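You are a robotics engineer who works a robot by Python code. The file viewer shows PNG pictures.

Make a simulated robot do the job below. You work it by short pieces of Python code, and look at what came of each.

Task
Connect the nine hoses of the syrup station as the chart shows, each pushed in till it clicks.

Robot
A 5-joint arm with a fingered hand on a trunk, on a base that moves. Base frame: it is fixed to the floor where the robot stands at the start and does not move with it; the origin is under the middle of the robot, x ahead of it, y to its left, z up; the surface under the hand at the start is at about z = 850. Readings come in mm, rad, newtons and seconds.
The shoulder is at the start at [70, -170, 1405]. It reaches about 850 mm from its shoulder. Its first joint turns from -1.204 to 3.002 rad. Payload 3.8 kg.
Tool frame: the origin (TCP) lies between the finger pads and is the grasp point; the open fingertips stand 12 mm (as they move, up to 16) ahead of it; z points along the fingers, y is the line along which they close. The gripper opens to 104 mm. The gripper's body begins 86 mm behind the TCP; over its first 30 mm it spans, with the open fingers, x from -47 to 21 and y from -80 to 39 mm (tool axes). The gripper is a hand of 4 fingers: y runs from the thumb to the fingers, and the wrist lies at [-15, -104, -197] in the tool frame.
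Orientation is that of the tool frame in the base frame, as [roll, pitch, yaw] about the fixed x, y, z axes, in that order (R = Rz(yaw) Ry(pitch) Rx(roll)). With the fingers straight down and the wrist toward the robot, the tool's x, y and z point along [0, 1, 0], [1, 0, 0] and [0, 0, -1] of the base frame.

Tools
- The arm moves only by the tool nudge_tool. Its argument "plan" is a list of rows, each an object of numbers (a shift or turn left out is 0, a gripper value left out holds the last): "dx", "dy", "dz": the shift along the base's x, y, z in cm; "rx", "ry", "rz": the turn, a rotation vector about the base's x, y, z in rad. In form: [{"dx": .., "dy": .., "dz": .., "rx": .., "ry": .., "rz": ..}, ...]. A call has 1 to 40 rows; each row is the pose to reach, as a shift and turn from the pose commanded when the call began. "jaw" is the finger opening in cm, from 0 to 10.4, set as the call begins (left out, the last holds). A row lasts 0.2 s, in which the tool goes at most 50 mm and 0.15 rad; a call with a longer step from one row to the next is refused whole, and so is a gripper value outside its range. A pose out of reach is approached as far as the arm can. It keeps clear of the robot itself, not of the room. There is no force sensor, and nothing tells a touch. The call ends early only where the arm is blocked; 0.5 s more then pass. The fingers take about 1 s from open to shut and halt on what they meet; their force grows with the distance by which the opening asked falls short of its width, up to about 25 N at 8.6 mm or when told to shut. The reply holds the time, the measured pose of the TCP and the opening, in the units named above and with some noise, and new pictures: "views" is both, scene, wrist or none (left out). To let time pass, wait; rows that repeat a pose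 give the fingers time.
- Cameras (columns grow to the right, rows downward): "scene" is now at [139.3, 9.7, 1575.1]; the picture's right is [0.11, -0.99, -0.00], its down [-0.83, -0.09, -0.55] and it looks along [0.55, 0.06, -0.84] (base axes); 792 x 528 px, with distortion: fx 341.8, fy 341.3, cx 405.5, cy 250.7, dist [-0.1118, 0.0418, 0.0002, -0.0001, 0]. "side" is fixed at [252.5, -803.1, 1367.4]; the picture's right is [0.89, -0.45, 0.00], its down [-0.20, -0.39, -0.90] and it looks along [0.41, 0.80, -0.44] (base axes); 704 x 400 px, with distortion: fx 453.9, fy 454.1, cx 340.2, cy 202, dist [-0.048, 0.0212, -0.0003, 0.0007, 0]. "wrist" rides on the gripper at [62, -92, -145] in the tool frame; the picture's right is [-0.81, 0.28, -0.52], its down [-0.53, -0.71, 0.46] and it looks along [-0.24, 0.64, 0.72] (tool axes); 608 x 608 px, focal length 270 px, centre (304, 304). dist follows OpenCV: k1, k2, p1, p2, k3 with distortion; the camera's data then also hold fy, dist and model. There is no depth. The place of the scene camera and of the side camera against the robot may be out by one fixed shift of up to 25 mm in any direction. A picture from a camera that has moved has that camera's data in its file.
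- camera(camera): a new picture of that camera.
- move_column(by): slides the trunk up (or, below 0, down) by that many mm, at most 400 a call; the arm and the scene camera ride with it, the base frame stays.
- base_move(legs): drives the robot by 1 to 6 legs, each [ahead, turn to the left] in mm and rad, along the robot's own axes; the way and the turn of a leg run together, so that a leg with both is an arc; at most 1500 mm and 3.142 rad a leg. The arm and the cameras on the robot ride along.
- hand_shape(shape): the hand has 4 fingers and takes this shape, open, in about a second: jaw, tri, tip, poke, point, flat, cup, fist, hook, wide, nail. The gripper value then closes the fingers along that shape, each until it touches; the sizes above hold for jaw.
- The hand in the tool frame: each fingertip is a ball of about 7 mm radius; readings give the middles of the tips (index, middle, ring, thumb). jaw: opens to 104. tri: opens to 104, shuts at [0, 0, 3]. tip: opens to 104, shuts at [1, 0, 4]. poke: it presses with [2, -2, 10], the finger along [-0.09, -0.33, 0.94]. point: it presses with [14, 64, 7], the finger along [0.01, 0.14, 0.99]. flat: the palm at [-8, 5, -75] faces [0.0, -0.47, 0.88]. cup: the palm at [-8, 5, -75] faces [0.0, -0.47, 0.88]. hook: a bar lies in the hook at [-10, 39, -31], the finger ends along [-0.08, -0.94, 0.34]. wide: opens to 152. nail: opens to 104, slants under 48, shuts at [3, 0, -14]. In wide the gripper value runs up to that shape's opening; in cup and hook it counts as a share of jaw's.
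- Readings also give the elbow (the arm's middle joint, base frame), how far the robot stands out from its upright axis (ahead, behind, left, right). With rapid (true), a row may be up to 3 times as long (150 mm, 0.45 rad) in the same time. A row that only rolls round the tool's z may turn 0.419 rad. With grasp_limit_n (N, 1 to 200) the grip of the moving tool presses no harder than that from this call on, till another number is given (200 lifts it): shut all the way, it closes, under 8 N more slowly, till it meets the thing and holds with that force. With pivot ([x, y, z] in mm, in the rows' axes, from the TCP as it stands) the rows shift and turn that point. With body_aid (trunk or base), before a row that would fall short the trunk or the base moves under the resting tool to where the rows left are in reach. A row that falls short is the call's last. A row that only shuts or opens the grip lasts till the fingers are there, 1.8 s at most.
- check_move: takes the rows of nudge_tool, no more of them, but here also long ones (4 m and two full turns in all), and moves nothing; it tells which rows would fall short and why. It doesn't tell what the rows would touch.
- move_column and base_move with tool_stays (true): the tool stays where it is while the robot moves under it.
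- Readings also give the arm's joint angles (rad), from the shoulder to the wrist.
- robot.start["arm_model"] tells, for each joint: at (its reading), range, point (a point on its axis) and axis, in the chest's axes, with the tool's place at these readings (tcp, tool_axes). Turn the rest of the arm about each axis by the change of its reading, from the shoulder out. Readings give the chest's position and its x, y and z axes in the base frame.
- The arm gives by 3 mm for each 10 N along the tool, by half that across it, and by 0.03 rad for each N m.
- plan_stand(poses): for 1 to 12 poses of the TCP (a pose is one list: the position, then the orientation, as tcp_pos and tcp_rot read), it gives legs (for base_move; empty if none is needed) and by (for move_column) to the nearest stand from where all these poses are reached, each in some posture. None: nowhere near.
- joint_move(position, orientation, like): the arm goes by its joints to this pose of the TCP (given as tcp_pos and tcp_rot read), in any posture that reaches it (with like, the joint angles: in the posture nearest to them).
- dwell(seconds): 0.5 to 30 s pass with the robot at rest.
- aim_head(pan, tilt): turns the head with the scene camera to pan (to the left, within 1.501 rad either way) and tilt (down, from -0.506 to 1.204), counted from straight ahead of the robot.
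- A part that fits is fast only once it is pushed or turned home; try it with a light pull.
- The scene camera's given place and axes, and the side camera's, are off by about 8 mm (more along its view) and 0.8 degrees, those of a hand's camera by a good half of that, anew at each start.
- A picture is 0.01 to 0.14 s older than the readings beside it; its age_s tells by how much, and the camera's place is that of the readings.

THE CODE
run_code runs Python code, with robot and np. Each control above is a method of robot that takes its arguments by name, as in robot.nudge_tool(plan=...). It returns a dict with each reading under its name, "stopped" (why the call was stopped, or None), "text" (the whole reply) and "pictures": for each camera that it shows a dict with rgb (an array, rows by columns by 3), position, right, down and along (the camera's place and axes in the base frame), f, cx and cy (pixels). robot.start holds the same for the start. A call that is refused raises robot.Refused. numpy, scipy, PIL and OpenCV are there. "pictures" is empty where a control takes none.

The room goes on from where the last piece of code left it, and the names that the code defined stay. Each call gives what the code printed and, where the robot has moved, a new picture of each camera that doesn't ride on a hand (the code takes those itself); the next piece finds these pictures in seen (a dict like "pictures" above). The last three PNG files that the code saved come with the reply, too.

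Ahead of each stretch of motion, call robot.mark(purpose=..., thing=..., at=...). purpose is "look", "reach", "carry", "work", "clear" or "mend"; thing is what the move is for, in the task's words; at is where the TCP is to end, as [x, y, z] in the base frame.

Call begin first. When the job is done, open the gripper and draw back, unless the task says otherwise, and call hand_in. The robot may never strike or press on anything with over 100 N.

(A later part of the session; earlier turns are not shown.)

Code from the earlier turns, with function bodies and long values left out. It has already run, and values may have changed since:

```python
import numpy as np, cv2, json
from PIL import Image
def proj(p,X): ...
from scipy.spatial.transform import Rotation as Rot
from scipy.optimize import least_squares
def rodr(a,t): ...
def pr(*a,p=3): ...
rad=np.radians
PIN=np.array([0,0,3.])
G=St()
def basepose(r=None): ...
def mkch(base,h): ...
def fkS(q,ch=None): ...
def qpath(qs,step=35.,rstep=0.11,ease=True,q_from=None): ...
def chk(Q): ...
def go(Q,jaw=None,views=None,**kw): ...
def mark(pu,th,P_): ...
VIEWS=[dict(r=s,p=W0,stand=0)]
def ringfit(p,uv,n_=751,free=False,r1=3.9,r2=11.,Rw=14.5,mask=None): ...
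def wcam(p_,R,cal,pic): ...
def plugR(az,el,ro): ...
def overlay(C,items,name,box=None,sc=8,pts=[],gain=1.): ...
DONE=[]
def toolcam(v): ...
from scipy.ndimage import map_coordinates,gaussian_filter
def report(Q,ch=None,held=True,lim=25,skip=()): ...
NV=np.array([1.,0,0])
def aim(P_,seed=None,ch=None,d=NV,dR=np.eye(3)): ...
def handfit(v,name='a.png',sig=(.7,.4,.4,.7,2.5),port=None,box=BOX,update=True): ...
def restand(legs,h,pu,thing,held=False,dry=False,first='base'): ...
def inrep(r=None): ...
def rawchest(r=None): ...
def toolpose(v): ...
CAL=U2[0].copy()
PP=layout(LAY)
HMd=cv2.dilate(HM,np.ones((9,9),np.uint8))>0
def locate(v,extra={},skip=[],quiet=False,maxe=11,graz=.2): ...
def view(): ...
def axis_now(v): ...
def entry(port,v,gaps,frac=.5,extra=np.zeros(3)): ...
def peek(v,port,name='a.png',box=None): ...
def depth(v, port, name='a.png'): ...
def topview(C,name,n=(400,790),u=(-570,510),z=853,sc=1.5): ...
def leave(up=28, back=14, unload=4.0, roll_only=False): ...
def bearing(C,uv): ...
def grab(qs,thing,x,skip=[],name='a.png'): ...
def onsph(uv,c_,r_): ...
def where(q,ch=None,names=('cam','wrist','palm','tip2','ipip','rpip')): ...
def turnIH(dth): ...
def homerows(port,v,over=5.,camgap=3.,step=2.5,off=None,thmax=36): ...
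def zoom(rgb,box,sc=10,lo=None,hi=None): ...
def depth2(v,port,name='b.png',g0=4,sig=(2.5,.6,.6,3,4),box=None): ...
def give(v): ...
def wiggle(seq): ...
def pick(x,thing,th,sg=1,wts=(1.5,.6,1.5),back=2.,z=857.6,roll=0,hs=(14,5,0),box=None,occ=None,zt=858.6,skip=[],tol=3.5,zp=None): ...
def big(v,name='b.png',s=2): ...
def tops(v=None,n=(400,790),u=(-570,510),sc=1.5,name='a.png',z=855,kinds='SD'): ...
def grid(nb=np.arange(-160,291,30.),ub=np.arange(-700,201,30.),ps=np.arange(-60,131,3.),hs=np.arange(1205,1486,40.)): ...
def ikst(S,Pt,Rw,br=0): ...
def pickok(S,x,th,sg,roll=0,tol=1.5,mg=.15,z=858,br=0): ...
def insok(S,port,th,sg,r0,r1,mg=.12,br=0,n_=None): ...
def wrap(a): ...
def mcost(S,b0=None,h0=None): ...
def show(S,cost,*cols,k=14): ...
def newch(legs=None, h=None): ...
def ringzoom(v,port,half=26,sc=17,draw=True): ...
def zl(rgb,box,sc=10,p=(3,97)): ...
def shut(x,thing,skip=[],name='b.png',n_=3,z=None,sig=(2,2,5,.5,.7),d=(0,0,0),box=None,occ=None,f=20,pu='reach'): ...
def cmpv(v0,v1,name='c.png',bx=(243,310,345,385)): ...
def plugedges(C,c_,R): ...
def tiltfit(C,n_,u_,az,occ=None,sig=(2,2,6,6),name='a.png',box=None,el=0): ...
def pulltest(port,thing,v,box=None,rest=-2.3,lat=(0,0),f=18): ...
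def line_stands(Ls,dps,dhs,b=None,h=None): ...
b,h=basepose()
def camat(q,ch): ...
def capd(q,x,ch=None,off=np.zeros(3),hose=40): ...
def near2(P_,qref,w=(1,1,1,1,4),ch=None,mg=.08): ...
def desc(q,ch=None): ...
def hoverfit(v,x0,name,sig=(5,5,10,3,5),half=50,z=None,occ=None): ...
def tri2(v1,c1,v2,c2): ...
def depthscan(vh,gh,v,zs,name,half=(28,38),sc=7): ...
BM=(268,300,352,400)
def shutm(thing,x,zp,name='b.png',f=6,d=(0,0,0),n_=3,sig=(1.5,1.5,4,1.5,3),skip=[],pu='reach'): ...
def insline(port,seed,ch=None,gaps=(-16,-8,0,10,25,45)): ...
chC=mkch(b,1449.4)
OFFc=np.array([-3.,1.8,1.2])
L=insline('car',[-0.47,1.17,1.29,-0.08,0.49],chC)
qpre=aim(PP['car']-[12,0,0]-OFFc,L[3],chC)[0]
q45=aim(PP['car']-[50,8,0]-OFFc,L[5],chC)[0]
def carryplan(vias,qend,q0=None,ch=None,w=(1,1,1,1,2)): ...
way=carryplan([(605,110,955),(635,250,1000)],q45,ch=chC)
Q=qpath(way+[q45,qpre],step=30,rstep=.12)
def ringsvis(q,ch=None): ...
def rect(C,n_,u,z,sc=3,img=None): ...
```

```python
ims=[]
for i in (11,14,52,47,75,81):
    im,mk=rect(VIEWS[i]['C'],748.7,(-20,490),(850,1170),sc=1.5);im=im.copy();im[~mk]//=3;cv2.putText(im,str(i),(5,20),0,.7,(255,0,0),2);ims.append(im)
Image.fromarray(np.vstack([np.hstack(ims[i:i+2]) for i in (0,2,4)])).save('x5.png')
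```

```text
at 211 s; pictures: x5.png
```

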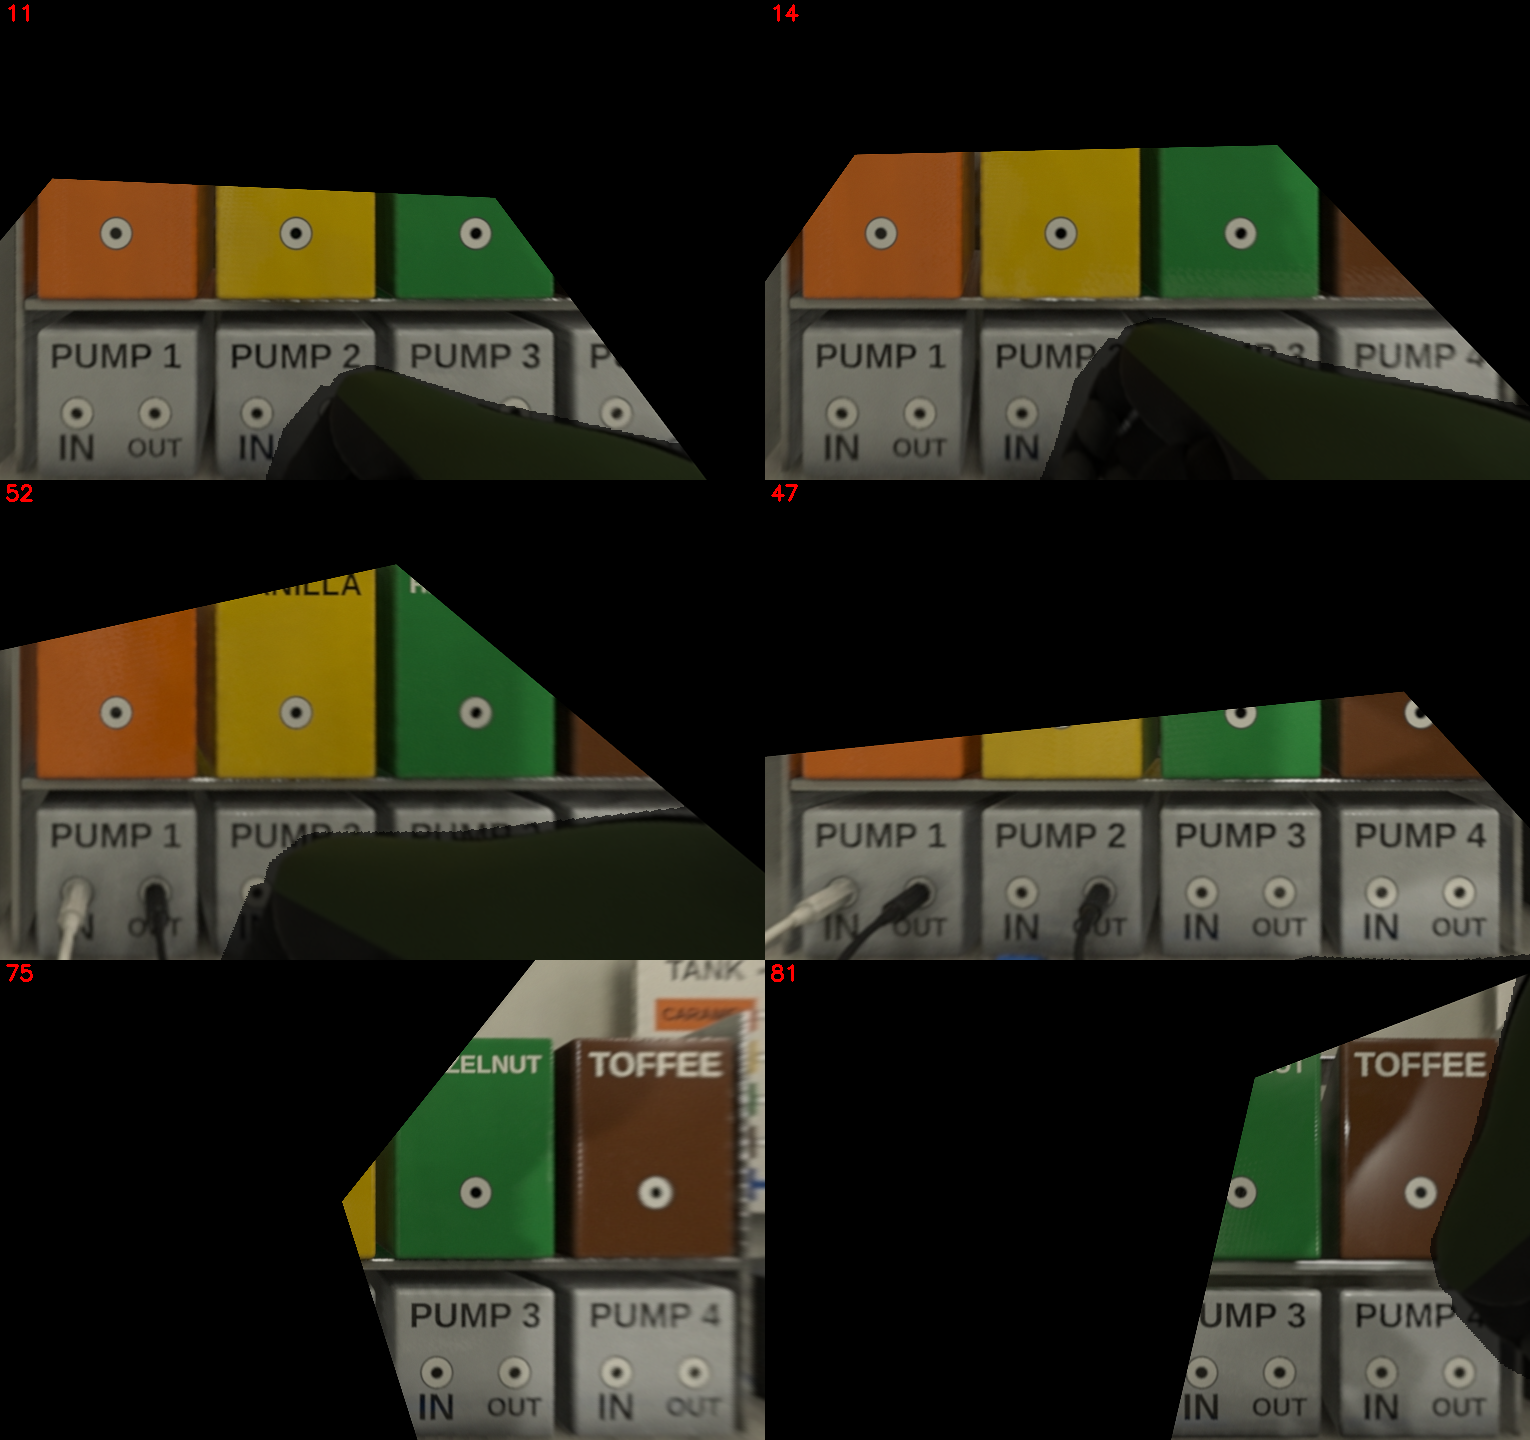

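```python
LM={}
def _prep(im):
    g_=im.astype(np.float32).mean(2);return gaussian_filter(g_,1.6)/ (gaussian_filter(g_,22)+4)
def addlm(name,vi,uc,zc,hu,hz):
    v_=VIEWS[vi] if isinstance(vi,int) else vi
    im,mk=rect(v_['C'],748.7,(uc-hu-6,uc+hu+6),(zc-hz-6,zc+hz+6),sc=3)
    if mk[18:-18,18:-18].all(): LM[name]=(np.array([748.7,uc,zc]),hu,hz,_prep(im))
    else: print('hidden',name)
for k,(uc,vi) in enumerate(((413,11),(293,47),(173,75),(53,47))):
    addlm('p%da'%(k+1),vi,uc+29,933,17,10);addlm('p%db'%(k+1),vi,uc-29,933,17,10);addlm('p%dm'%(k+1),vi,uc,933,14,10)
    if k!=1: addlm('p%di'%(k+1),vi,uc+26,872,15,10);addlm('p%do'%(k+1),vi,uc-26,872,19,8)
addlm('p2i',47,319,872,15,10)
im,mk=rect(VIEWS[76]['C'],748.7,(-340,-60),(850,960),sc=4);Image.fromarray(im).save('x6.png')
def lmfind(C,name,R=12):
    X_,hu,hz,T=LM[name];d=X_-C['position']
    if d@C['along']<50 or d[0]/np.linalg.norm(d)<.2 or np.linalg.norm(d)>420: return None
    im,mk=rect(C,748.7,(X_[1]-hu-6,X_[1]+hu+6),(X_[2]-hz-6,X_[2]+hz+6),sc=3)
    if not mk[12:-12,12:-12].all(): return None
    I=_prep(im);cc=cv2.matchTemplate(I[18-R:-18+R,18-R:-18+R],T[18:-18,18:-18],cv2.TM_CCOEFF_NORMED);j,i=np.unravel_index(cc.argmax(),cc.shape)
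    if min(i,j)==0 or max(i,j)==2*R or cc.max()<.88: return None
    sub=lambda a,b_,c:.5*(a-c)/(a-2*b_+c)
    dx=i-R+sub(*cc[j,i-1:i+2]);dy=j-R+sub(*cc[j-1:j+2,i])
    return proj(C,X_+[0,-dx/3,-dy/3])[0],cc.max(),np.array([-dx/3,-dy/3])
def loc2(v,skip=[],quiet=False,extra={},**kw):
    locate(v,skip=skip,quiet=True,extra=extra,**kw);X=[PP[k] for k in v['obs']];U=list(v['obs'].values());W=[.12]*len(X);nm=list(v['obs'])
    for k in LM:
        o=lmfind(v['C'],k)
        if o: X.append(LM[k][0]);U.append(o[0]);W.append(.3);nm.append(k)
    p0,R0_=toolpose(v);X=np.array(X);U=np.array(U);W=np.array(W)
    def T(d): return p0+d[:3],Rot.from_rotvec(d[3:]/1000).as_matrix()@R0_
    def f(d):
        e=((proj(wcam(*T(d),CAL,v['p']),X)-U)/W[:,None]).ravel() if len(X) else []
        return np.r_[e,d/([.9]*3+[2.]*3)]
    so=least_squares(f,np.zeros(6),loss='soft_l1',f_scale=2);v['T']=T(so.x);v['C']=wcam(*v['T'],CAL,v['p'])
    pf,Rf=fkS(v['q'],v['ch']);v['off']=v['T'][0]+v['T'][1]@PIN-pf-Rf@PIN;v['dR']=v['T'][1]@Rf.T
    if not quiet:
        e=so.fun[:-6].reshape(-1,2)*W[:,None] if len(X) else np.zeros((1,2))
        pr('marks',' '.join(nm),'maxres',np.abs(e).max().round(2),'d',so.x.round(1),'pinch',(v['T'][0]+v['T'][1]@PIN).round(1),'off',v['off'].round(1),p=2)
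    return v
for i in (8,14,15,24,28,40,49,52,56,81):
    print(i,VIEWS[i]['C']['position'].round(),{k:(o[2].round(1).tolist()) for k in LM for o in [lmfind(VIEWS[i]['C'],k)] if o})
```

```text
8 [ 612.  255. 1082.] {'p2b': [0.0, -0.3], 'p3a': [0.0, -0.3], 'p3b': [-0.0, -0.3], 'p3m': [0.0, -0.2], 'p3i': [-0.0, -0.3], 'p3o': [-0.0, -0.2], 'p4a': [0.2, -0.2], 'p4b': [0.3, -0.3], 'p4m': [0.2, -0.3], 'p4i': [0.1, -0.4], 'p2i': [0.0, -0.0]}
14 [ 568.  334. 1062.] {'p1a': [0.0, 0.0], 'p1b': [0.0, -0.0], 'p1m': [0.0, 0.0], 'p1i': [0.0, 0.0], 'p1o': [0.0, 0.0], 'p2a': [0.0, -0.4], 'p4m': [0.3, -0.4]}
15 [574. 338. 994.] {'p1a': [0.0, 0.4], 'p1b': [-0.0, 0.4], 'p1m': [0.0, 0.5], 'p1i': [-0.1, 0.4], 'p1o': [-0.1, 0.6], 'p2a': [-0.0, 0.0], 'p2b': [0.0, 0.1], 'p2m': [-0.0, 0.1], 'p3a': [0.0, 0.1], 'p3m': [0.0, 0.1], 'p2i': [-0.0, 0.1]}
24 [ 504.  409. 1012.] {'p1a': [-0.0, 0.4], 'p1b': [-0.1, 0.4], 'p1m': [-0.0, 0.5], 'p1i': [-0.0, 0.4], 'p2a': [-0.1, 0.0], 'p2b': [-0.0, 0.0], 'p2m': [-0.1, 0.1]}
28 [ 508.  340. 1018.] {'p1a': [0.0, 0.4], 'p1b': [-0.0, 0.4], 'p1m': [0.0, 0.4], 'p1i': [-0.0, 0.4], 'p1o': [0.0, 0.4], 'p2a': [-0.0, 0.0], 'p2b': [-0.0, 0.0], 'p2m': [-0.0, 0.1], 'p3a': [-0.0, 0.0], 'p3b': [-0.0, -0.0], 'p3m': [-0.0, 0.1], 'p2i': [-0.0, 0.0]}
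40 [ 583.  354. 1022.] {'p1a': [0.1, 0.5], 'p1b': [-0.0, 0.5], 'p1m': [0.0, 0.5], 'p1o': [-0.0, 0.5], 'p2a': [-0.1, 0.1], 'p2b': [-0.0, 0.0], 'p2m': [-0.1, 0.1], 'p3a': [-0.0, 0.1], 'p3b': [0.1, 0.0], 'p3m': [0.0, 0.1]}
49 [454. 145. 996.] {'p1b': [0.0, 0.4], 'p1m': [0.1, 0.4], 'p2a': [-0.0, 0.0], 'p2b': [-0.1, -0.0], 'p2m': [-0.1, 0.1], 'p3a': [-0.1, -0.0], 'p3b': [-0.1, -0.0], 'p3m': [-0.1, -0.0], 'p3i': [-0.1, -0.0], 'p3o': [-0.2, -0.1], 'p4a': [-0.1, -0.0], 'p4m': [-0.0, 0.0], 'p4i': [-0.0, 0.0], 'p4o': [-0.0, 0.0], 'p2i': [0.0, 0.0]}
52 [ 461.  401. 1066.] {'p1a': [0.0, 0.3], 'p1b': [-0.1, 0.3], 'p1m': [0.0, 0.3]}
56 [ 649.  409. 1000.] {'p2a': [-0.0, 0.2], 'p2b': [0.0, 0.1], 'p2m': [-0.1, 0.2], 'p3a': [0.1, 0.0], 'p2i': [0.1, 0.2]}
81 [486. 155. 957.] {'p3b': [-0.1, -0.1], 'p3m': [-0.0, 0.0], 'p3o': [-0.1, -0.0], 'p4a': [-0.0, -0.1], 'p4m': [-0.1, -0.1], 'p4i': [-0.0, -0.1], 'p4o': [0.0, -0.1]}
at 211 s; pictures: x6.png
```

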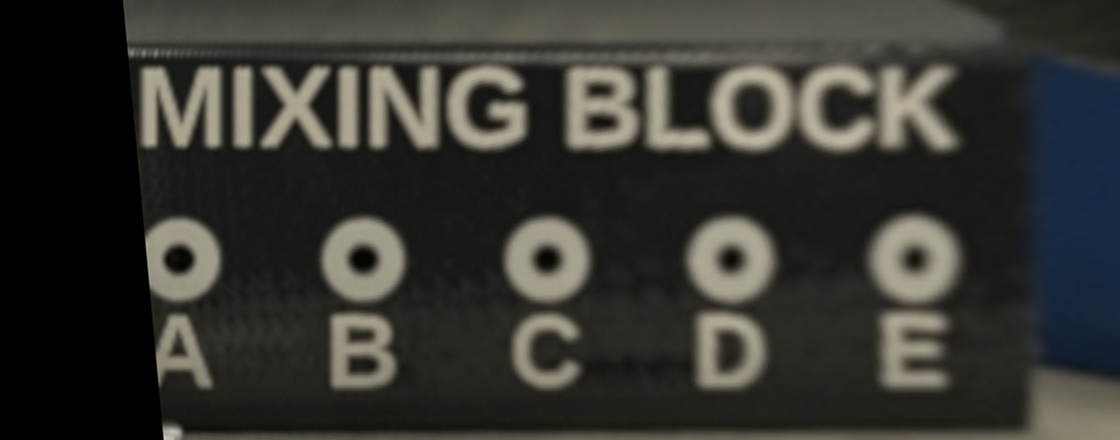

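```python
uc=413
for nm_,a_ in (('p1a',(uc+29,933,17,10)),('p1b',(uc-29,933,17,10)),('p1m',(uc,933,14,10)),('p1i',(uc+26,872,15,10)),('p1o',(uc-26,872,19,8))): addlm(nm_,15,*a_)
for k,uc in enumerate((-125,-165,-222,-258,-290)): addlm('m%d'%k,76,uc,933,16,11)
for k in 'BCDE': addlm('l'+k,76,PP[k][1],872,11,10)
import copy
D0_=list(DONE);DONE.clear()
for i in (8,11,14,28,52,75,81):
    v_=dict(VIEWS[i]);fl=['car','van','haz','tof']+(['1in','1out','2out'] if i>=52 else ['2out'] if i>8 else [])+(['2in'] if i>70 else [])
    loc2(v_,skip=fl,quiet=True);C=v_['C'];o={}
    for k in VIEWS[i]['obs']:
        if k in ('car','van','haz','tof'): uv,xx_,e=ringfit(C,proj(C,PP[k])[0],PP[k][0],r1=3.75,r2=10.4,Rw=13.5);o[k]=(xx_[:2]-PP[k][1:]).round(2).tolist()
    print(i,C['position'].round(),o)
DONE.extend(D0_);print(DONE)
```

```text
hidden m4
Traceback (most recent call last):
  File "code178", line 10, in <module>
    loc2(v_,skip=fl,quiet=True);C=v_['C'];o={}
    ~~~~^^^^^^^^^^^^^^^^^^^^^^^
  File "code177", line 26, in loc2
    locate(v,skip=skip,quiet=True,extra=extra,**kw);X=[PP[k] for k in v['obs']];U=list(v['obs'].values());W=[.12]*len(X);nm=list(v['obs'])
    ~~~~~~^^^^^^^^^^^^^^^^^^^^^^^^^^^^^^^^^^^^^^^^^
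  File "code52", line 23, in locate
    pf,Rf=fkS(v['q'],v['ch']);v['off']=v['T'][0]+v['T'][1]@PIN-pf-Rf@PIN;v['dR']=v['T'][1]@Rf.T
                     ~^^^^^^
KeyError: 'ch'
at 211 s; pictures: none, as the robot has not moved
```

```python
DONE.clear()
try:
  for i in (8,11,14,28,52,75,81):
    v_=dict(VIEWS[i]);v_.setdefault('ch',rawchest(v_['r']));fl=['car','van','haz','tof']+(['1in','1out','2out'] if i>=52 else ['2out'] if i>8 else [])+(['2in'] if i>70 else [])
    loc2(v_,skip=fl,quiet=True);C=v_['C'];o={}
    for k in VIEWS[i]['obs']:
        if k in ('car','van','haz','tof'): uv,xx_,e=ringfit(C,proj(C,PP[k])[0],PP[k][0],r1=3.75,r2=10.4,Rw=13.5);o[k]=(xx_[:2]-PP[k][1:]).round(2).tolist()
    print(i,C['position'].round(),o)
finally: DONE.extend(D0_)
print(DONE,{k:PP[k].round(2).tolist() for k in PP})
```

```text
8 [ 612.  255. 1082.] {'haz': [0.03, 0.02], 'tof': [0.07, -0.01]}
11 [ 552.  325. 1033.] {'car': [0.03, 0.0], 'van': [-0.01, -0.02], 'haz': [0.01, -0.01]}
14 [ 568.  334. 1063.] {'car': [0.04, 0.02], 'van': [0.01, 0.01], 'haz': [-0.04, 0.04]}
28 [ 508.  340. 1018.] {'van': [0.01, -0.0]}
52 [ 460.  401. 1067.] {'car': [0.11, 0.31], 'van': [-0.27, 0.38], 'haz': [-0.46, 0.5]}
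75 [ 571.  281. 1015.] {'haz': [0.0, 0.19], 'tof': [0.05, 0.09]}
81 [486. 155. 957.] {'tof': [-0.02, 0.09]}
['2out', '1in', '1out', '2in'] {'1in': [748.53, 438.86, 895.21], '1out': [748.56, 386.95, 895.21], 'car': [748.55, 412.85, 1015.2], '2in': [748.59, 318.97, 895.21], '2out': [748.61, 267.06, 895.21], 'van': [748.6, 292.96, 1015.2], '3in': [748.64, 199.08, 895.21], '3out': [748.66, 147.17, 895.21], 'haz': [748.65, 173.06, 1015.2], '4in': [748.69, 79.19, 895.21], '4out': [748.71, 27.28, 895.21], 'tof': [748.7, 53.17, 1015.2], 'A': [749.07, -104.84, 895.14], 'B': [749.09, -150.88, 895.14], 'C': [749.11, -196.91, 895.14], 'D': [749.13, -242.95, 895.14], 'E': [749.15, -288.98, 895.14], 'W': [749.09, -457.02, 895.28]}
at 211 s; pictures: none, as the robot has not moved
```

```python
def col(h,pu,thing,held=False):
    b_,h0_=basepose();restand(None,h,pu,thing,held=held);G.ch=mkch(b_,h);print('raw h',rawchest()[0][2].round(1))
col(1449.4,'carry','white hose of P2 IN to CARAMEL',held=True)
print(chk(Q));mark('carry','white hose of P2 IN to CARAMEL',fkS(Q[-1])[0]);r=go(Q,grasp_limit_n=12,views='wrist');v=loc2(view());big(v,'x7.png')
print(r['fingertips']);handfit(v,'x8.png',sig=(.8,.4,.5,1.5,2.5),port='car',box=BM);inrep();cmpv(G.ref[0],v,'x9.png',BM)
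```

```text
restand clear {'table': (5, 'tip2')} end [ 12.09 176.98] 76.8
t 212.4 stop None pinch [590.7  35.8 907.4] err [-2.2  2.7 45.3] [0.22 0.13 0.16] gap 11.0 dq [-0.008  0.004  0.014 -0.005  0.005] base [ 12.1 177. ] 76.84 1404.4
raw h 1449.3
every row is in reach
t 216.7 stop None pinch [ 706.1  412.5 1013.4] err [-2.   1.9  0.5] [-0.21 -0.05  0.35] gap 10.6 dq [-0.006  0.009  0.012 -0.006  0.001] base [ 12.1 177. ] 76.84 1449.4
marks p1a p1b p1m p2a maxres 0.07 d [ 1.  -0.2  0.4 -0.1 -0.4 -0.1] pinch [ 706.1  413.3 1014.1] off [-2.   2.6  1.3]
[[2.9, 11.6, -14.0], [-8.4, -2.7, -58.4], [-24.9, -4.1, -64.7], [2.1, -13.4, -15.6]]
in hand change [ 0.2 -0.4 -0.3  0.9  3.9  0.8] 85 tip moved [0.1 0.1 1.8]
tip-port [-10.9   1.2   1.9] axis deg [1.3 4. ]
plug centre vs tips (fwd,left,up) [ 3.6 -0.4  0. ] yaw -0.3 theta 36.1 tip dist 25.1
at 217 s; pictures: scene, side, x7.png, x8.png, x9.png
```

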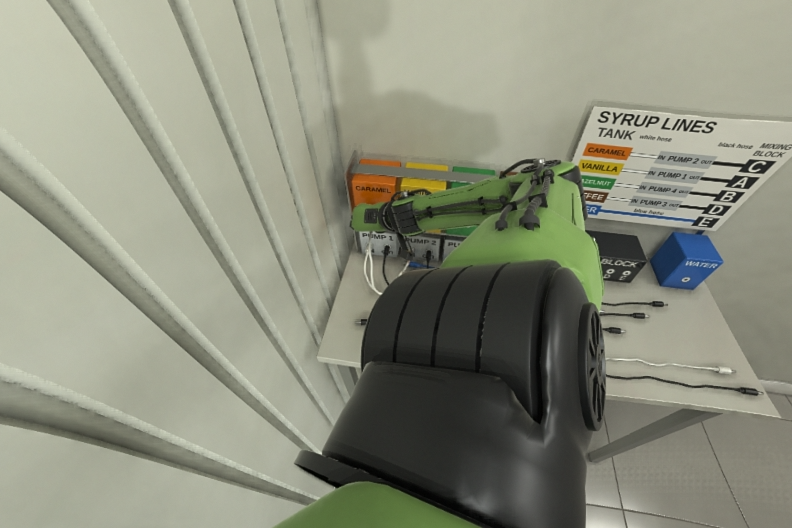

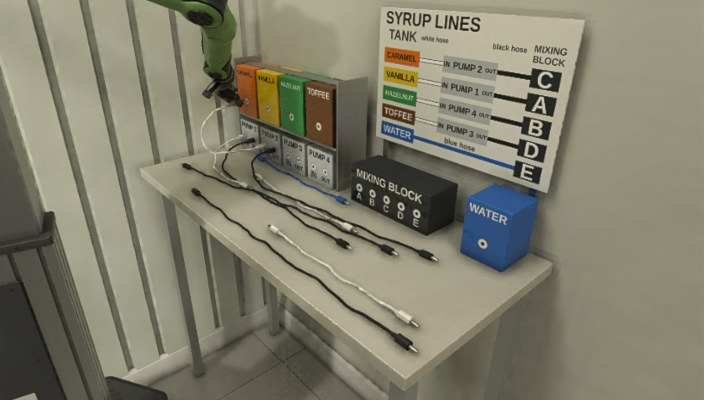

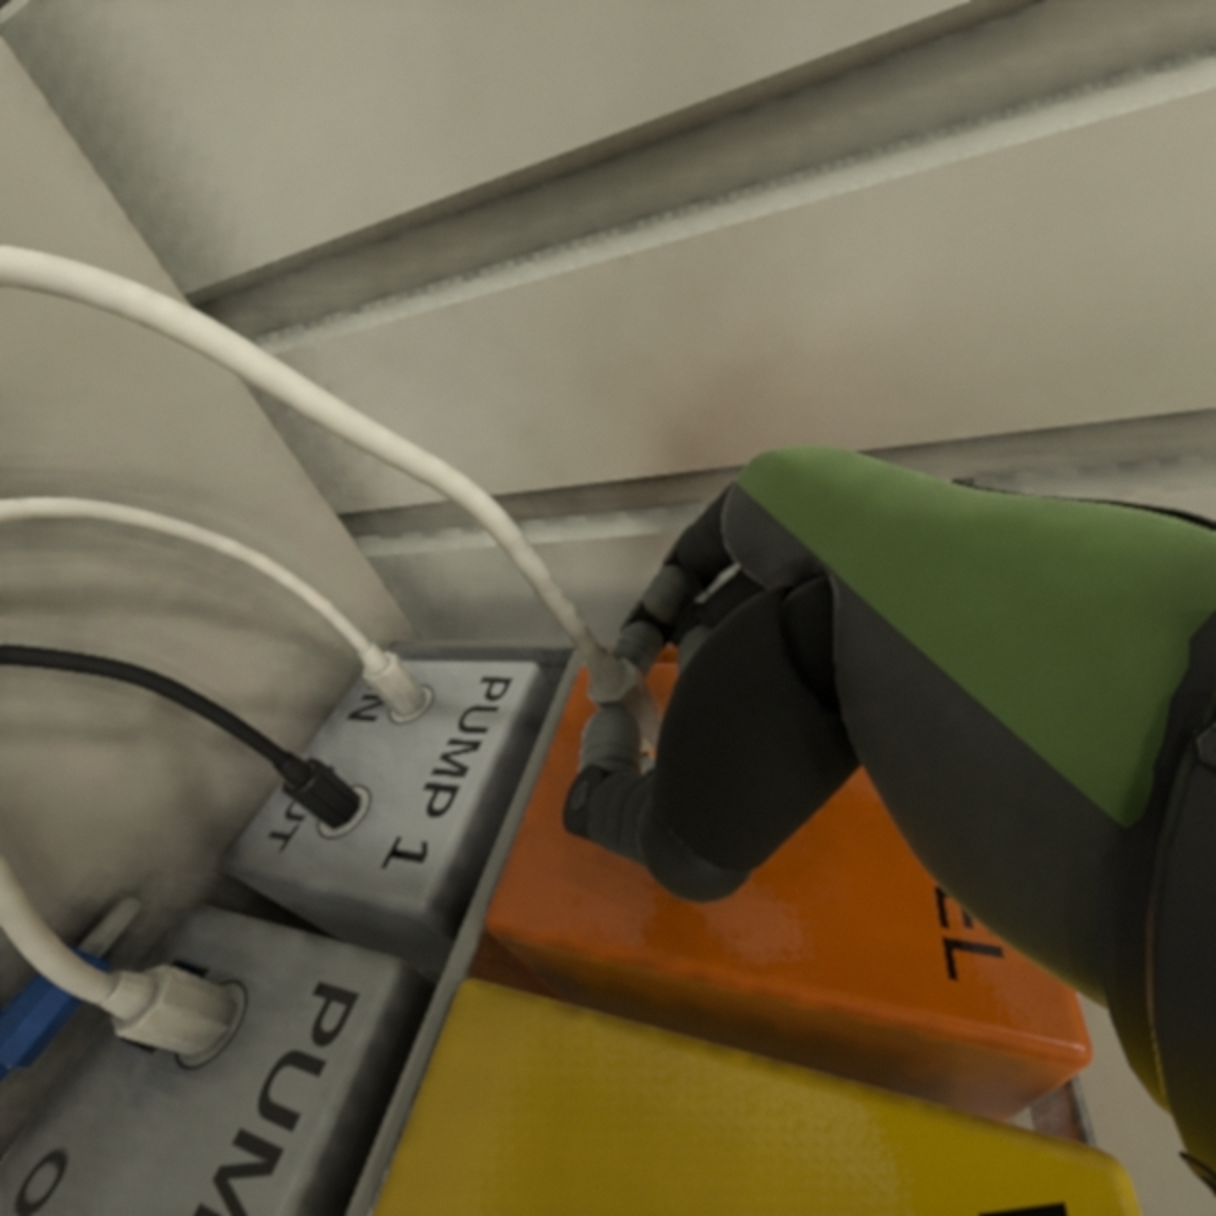

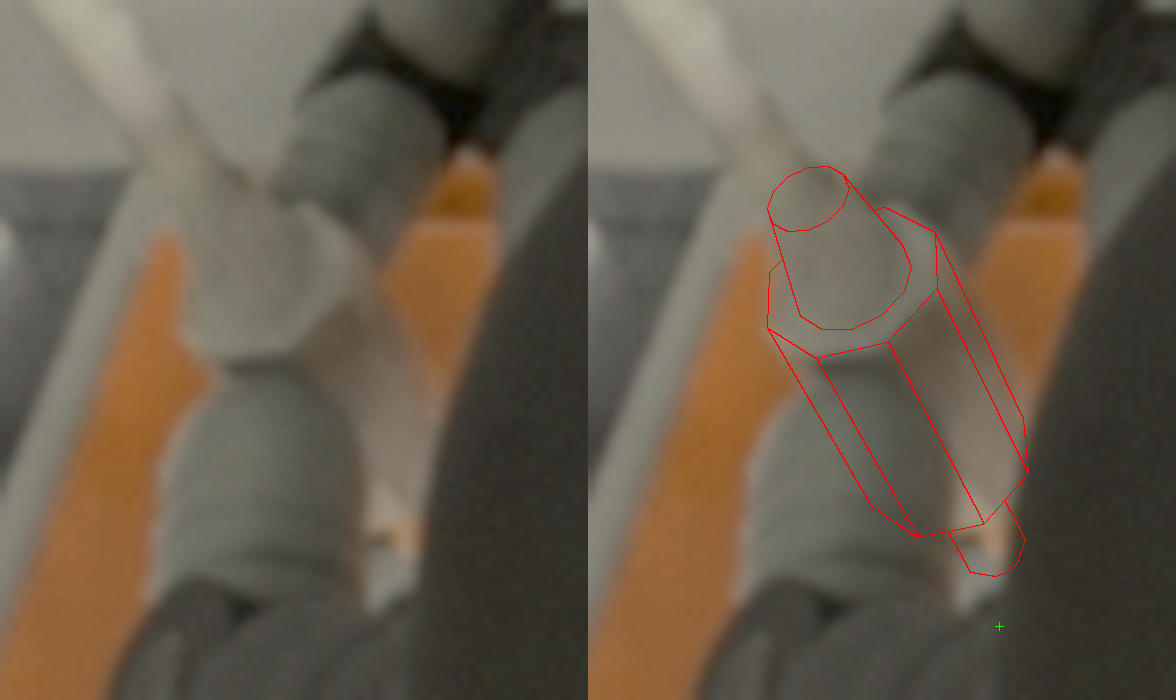

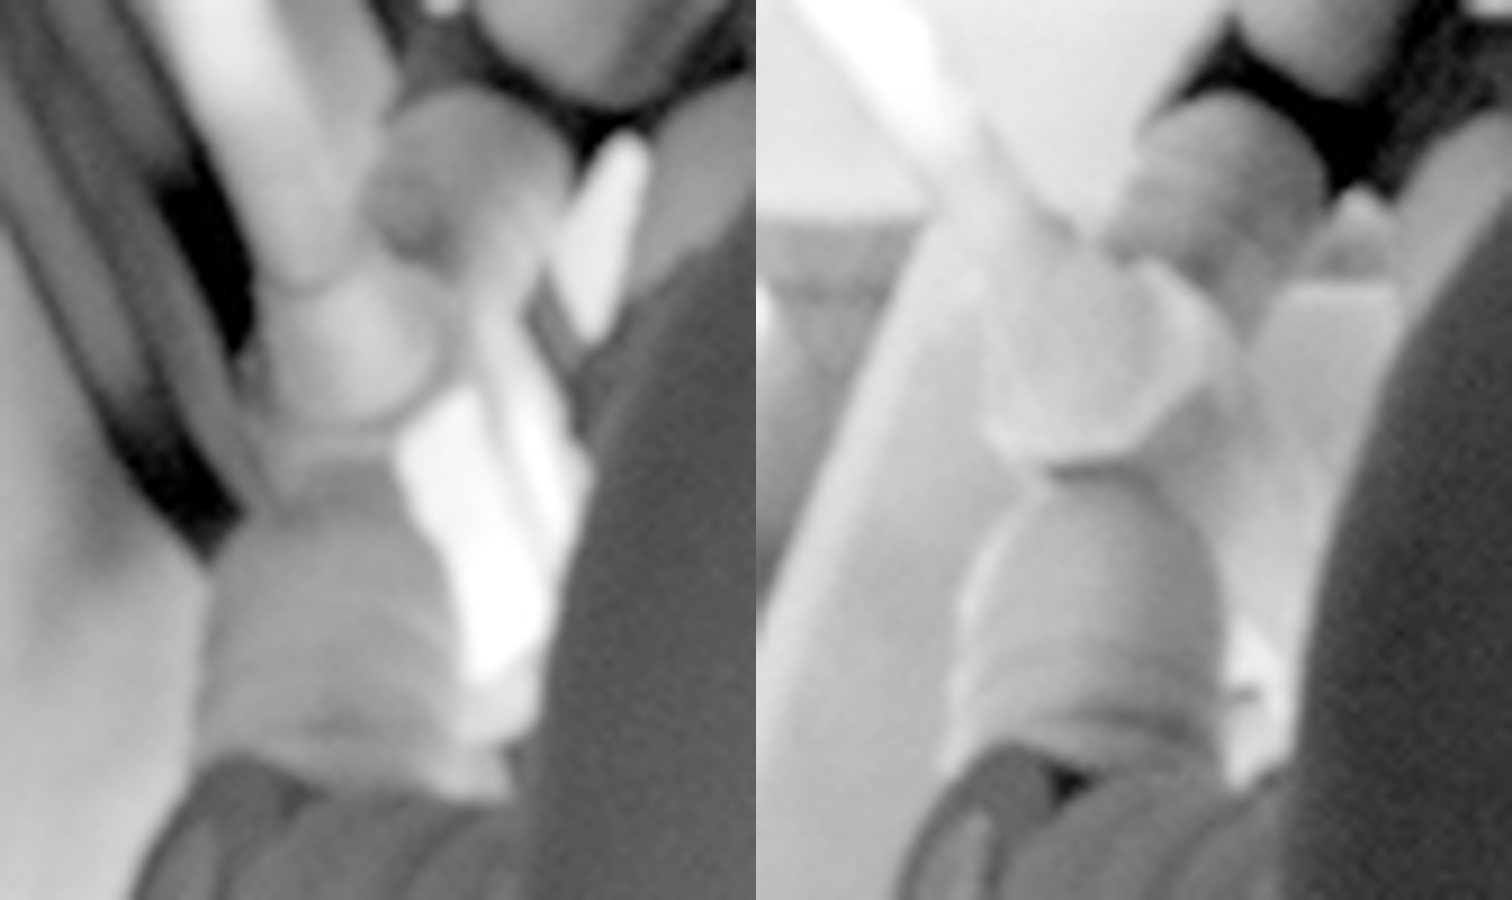

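```python
def ihpose(x,ref=None,v_=None):
    _,c0,R0_=ref or G.ref;ft=np.array((v_ or v)['r']['fingertips']);yp=ft[0]-ft[3];yp/=np.linalg.norm(yp);m_=(ft[0]+ft[3])/2
    p_=R0_[:,0];l=yp-p_*(yp@p_);l/=np.linalg.norm(l);l*=-G.sg;F=np.stack([p_,l,np.cross(p_,l)],1)
    Rr=F@plugR(rad(x[3]),rad(x[4]),0)@F.T
    return m_+Rr@(c0-m_)+F@np.array(x[:3],float),Rr@R0_@rodr(NV,x[5])
def hyp(v,xs,name,bx=(285,312,345,392),sc=7,chan=None):
    Ct=dict(toolcam(v));I=Ct['rgb'].astype(float);ims=[]
    for img in (I.mean(2),(I[...,0]-I[...,2])/(I.sum(2)+10)):
        w_=img[bx[1]:bx[3],bx[0]:bx[2]];lo,hi=np.percentile(w_,(8,99));Ct['rgb']=np.repeat((np.clip((img-lo)/(hi-lo),0,1)*255).astype(np.uint8)[...,None],3,2);row_=[]
        for i,x_ in enumerate(xs):
            im=overlay(Ct,[ihpose(x_,v_=v)],None,box=bx,sc=sc);row_.append(im if i==0 else im[:,im.shape[1]//2:])
        ims.append(np.hstack(row_))
    Image.fromarray(np.vstack(ims)).save(name)
hyp(v,[(0,0,0,0,4,0),(0,0,0,0,8,0),(0,0,0,0,12,0)],'y0.png')
```

```text
at 217 s; pictures: y0.png
```

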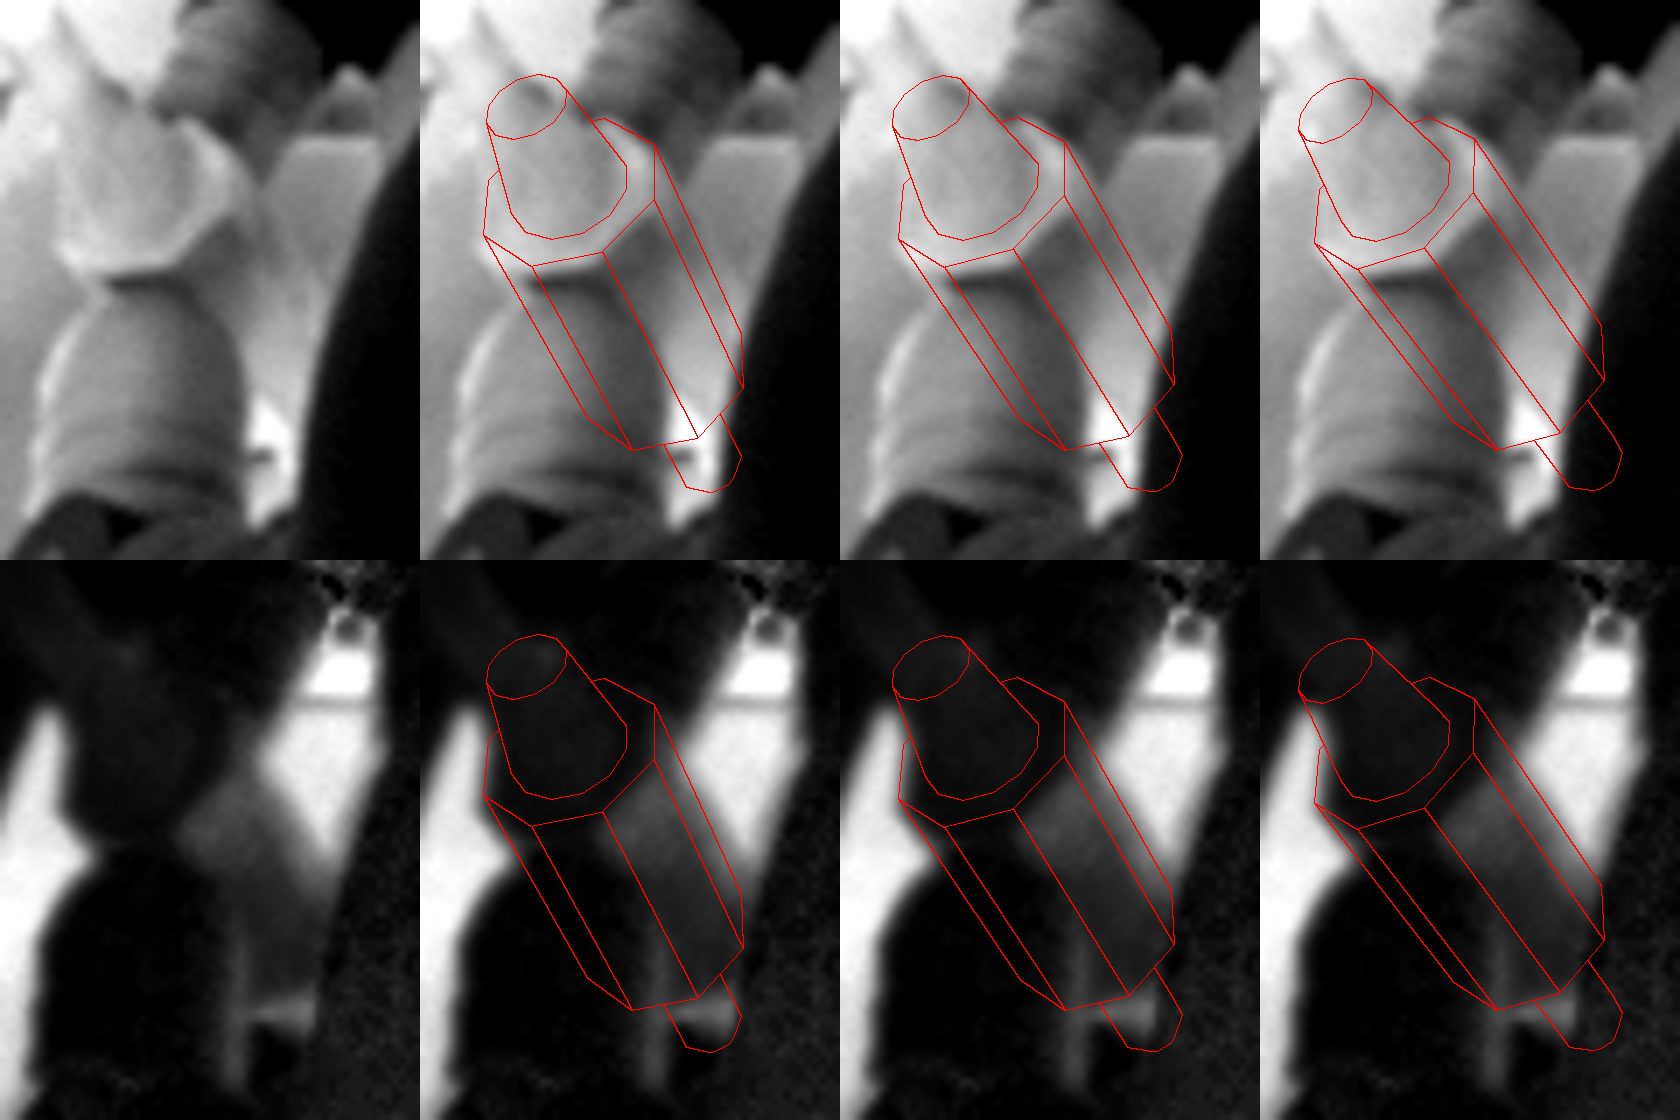

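```python
def fresh():
    p=robot.camera(camera='wrist')['pictures']['wrist'];G.r=dict(G.r);G.r['pictures']={'wrist':p};return loc2(view())
v0=v;v=fresh()
hyp(v,[(.5,-.3,0,0,7,0),(.5,-.3,0,0,9,0),(.5,-.3,0,0,11,0)],'y1.png')
cmpv(v0,v,'y2.png',BM)
```

```text
marks p1a p1b p1m p2a maxres 0.08 d [ 1.  -0.3  0.3 -0.  -0.4 -0.1] pinch [ 706.   413.2 1014. ] off [-2.1  2.6  1.1]
at 218 s; pictures: y1.png, y2.png
```

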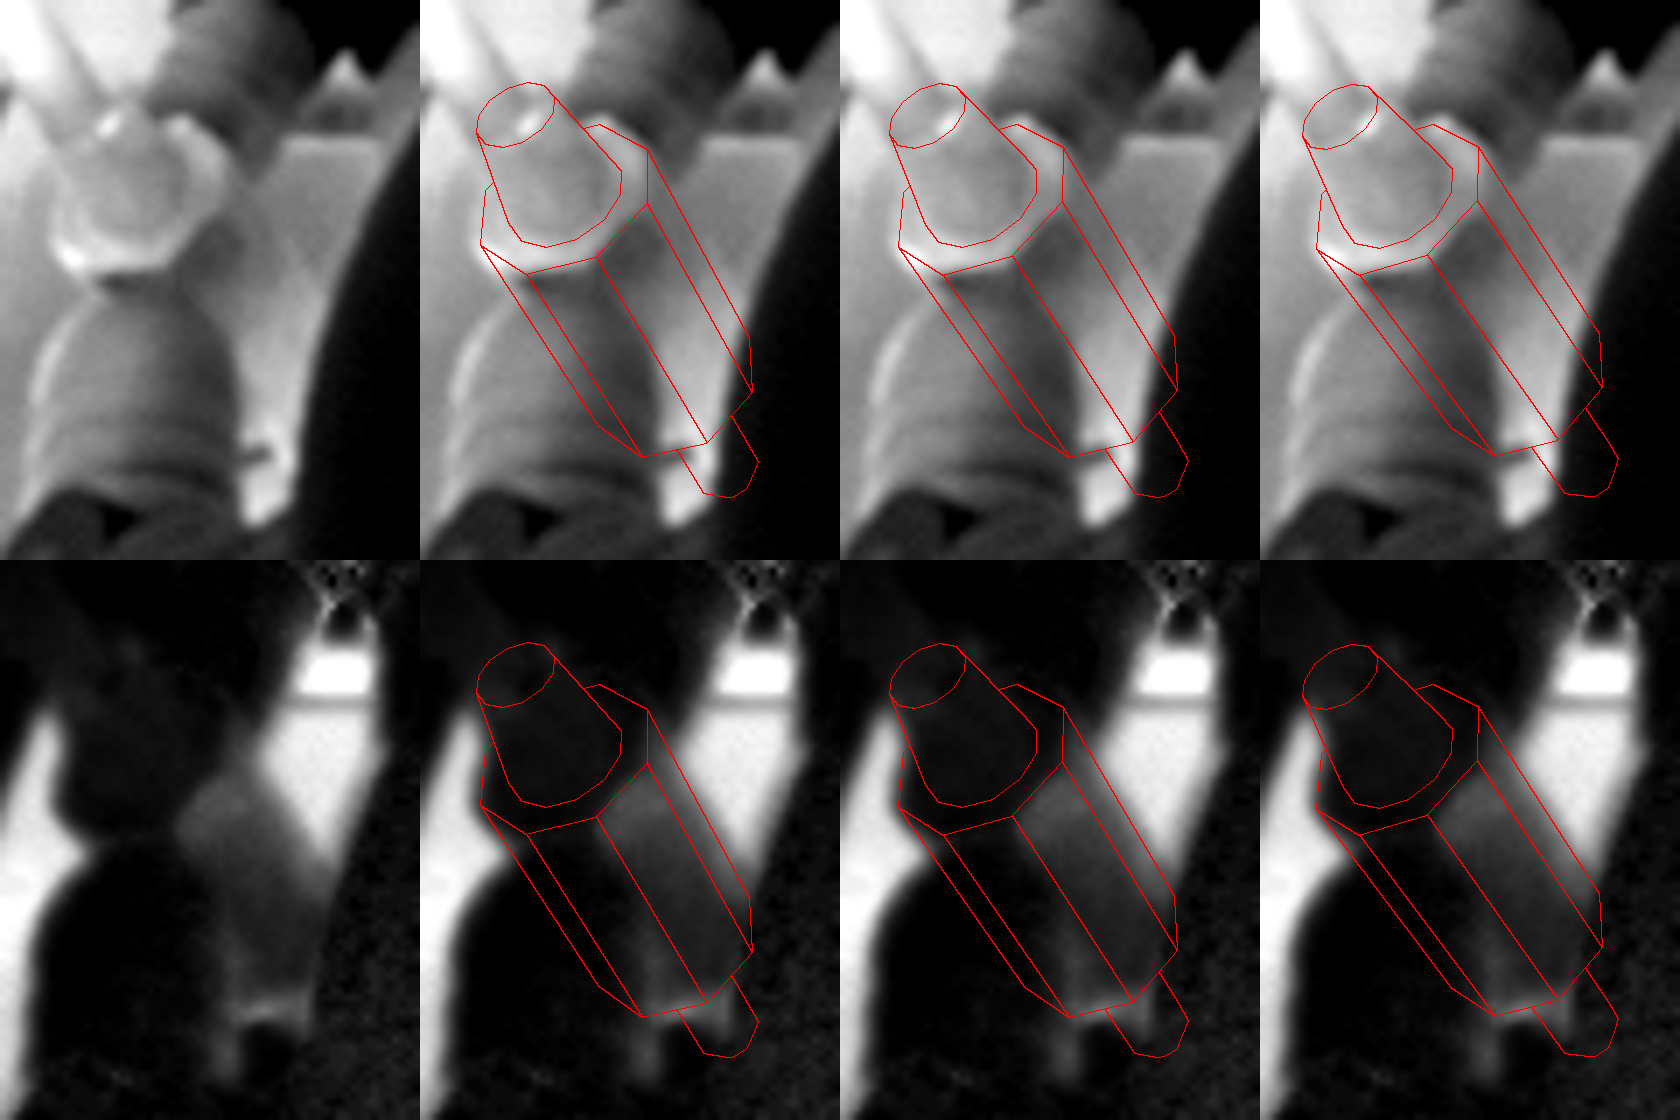

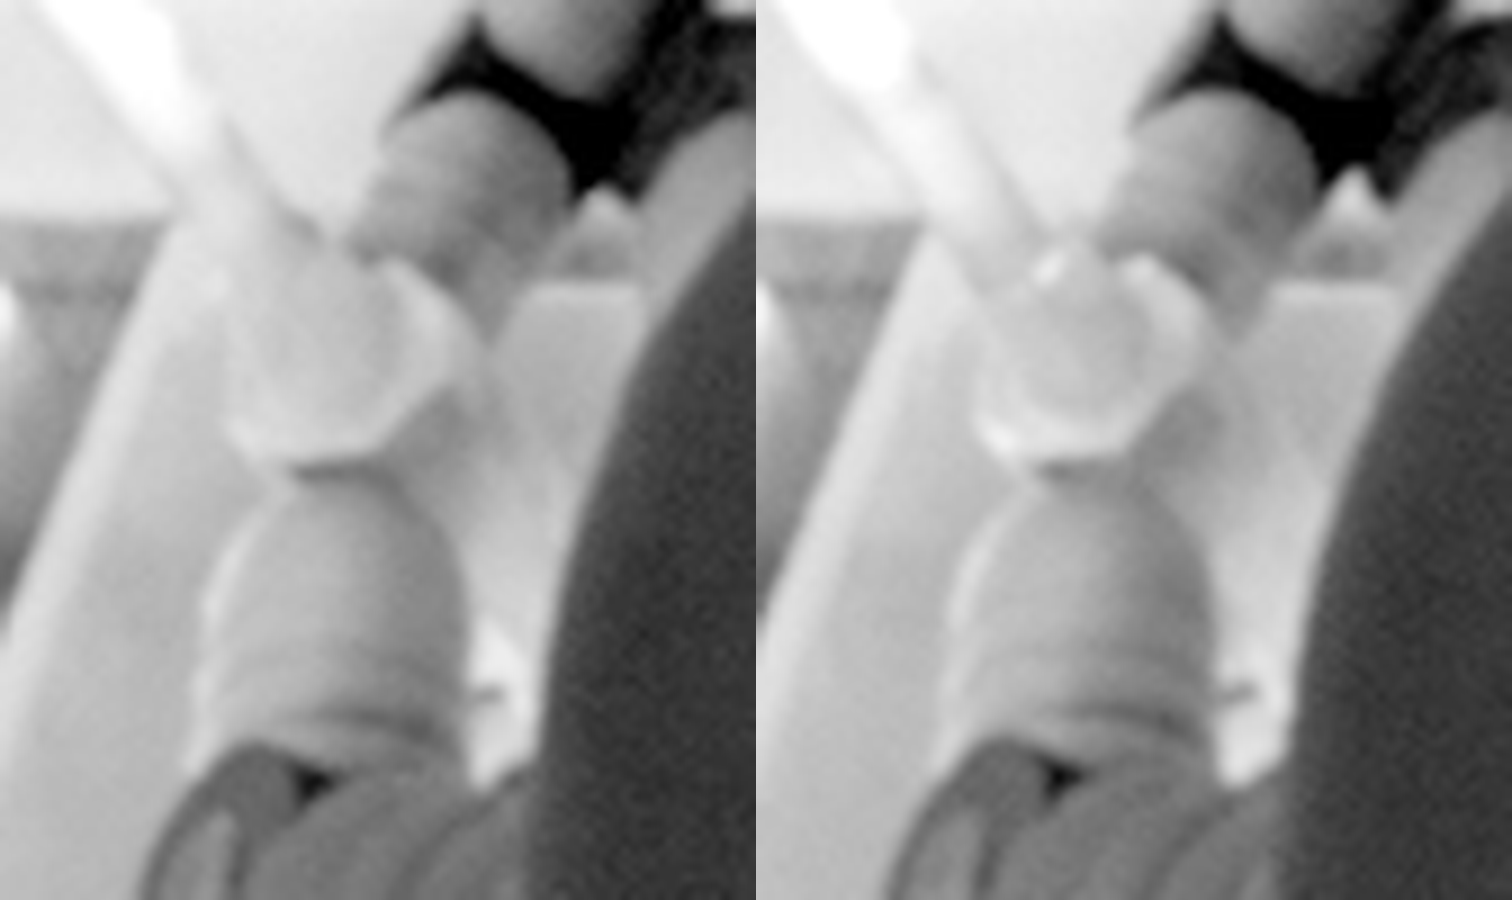

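```python
def setih(x,v_=None):
    c_,R=ihpose(x,v_=v_);G.c=c_;G.Rp=R;G.tip=c_+28*R[:,0];G.ax=R[:,0];inrep()
setih((.5,-.3,-.1,0,9,0));peek(v,'car',None,BM)
Q=entry('car',v,[8,5,2.5,.5,-1.2,-3],frac=.25);print(Q.round(2));report(Q[-1:],lim=12)
mark('work','white hose of P2 IN into CARAMEL',fkS(Q[-1])[0]);v0=v;r=go(Q,views='wrist');v=loc2(view());peek(v,'car','y3.png',BM);cmpv(v0,v,'y4.png',BM);print(give(v)[0].mean(0),give(v0)[0].mean(0),r['fingertips'])
```

```text
plug centre vs tips (fwd,left,up) [ 3.9 -0.4  0.2] yaw -1.2 theta 31.0 tip dist 25.1
tip-port (if unmoved in hand) [-11.    0.8   4.8] axis [0.6 9.1]
[[-0.52  1.17  1.36 -0.12  0.53]
 [-0.51  1.16  1.34 -0.1   0.52]
 [-0.5   1.16  1.33 -0.08  0.52]
 [-0.49  1.16  1.31 -0.07  0.52]
 [-0.49  1.15  1.3  -0.06  0.51]
 [-0.48  1.15  1.29 -0.05  0.51]]
clear rack/ntip:-6@0 rack/rpip:8@0 rack/rdip:9@0 | margin 0.67
t 220.3 stop None pinch [ 719.8  411.8 1010.8] err [-2.1  1.7  1.5] [-0.22  0.1   0.23] gap 10.5 dq [-0.01   0.01   0.014 -0.007  0.007] base [ 12.1 177. ] 76.84 1449.4
marks p1a p1b p1m p2a maxres 0.06 d [ 1.1 -0.6  0.1 -0.1 -0.3 -0.2] pinch [ 719.8  412.4 1010.9] off [-2.1  2.3  1.6]
tip-port (if unmoved in hand) [ 3.  -0.2  0.4] axis [0.4 6.6]
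[-2.84  2.33  1.58] [-2.63  2.49  1.24] [[3.9, 11.4, -14.6], [-8.4, -2.7, -58.4], [-24.9, -4.1, -64.7], [3.6, -12.8, -14.5]]
at 220 s; pictures: scene, side, y3.png, y4.png
```

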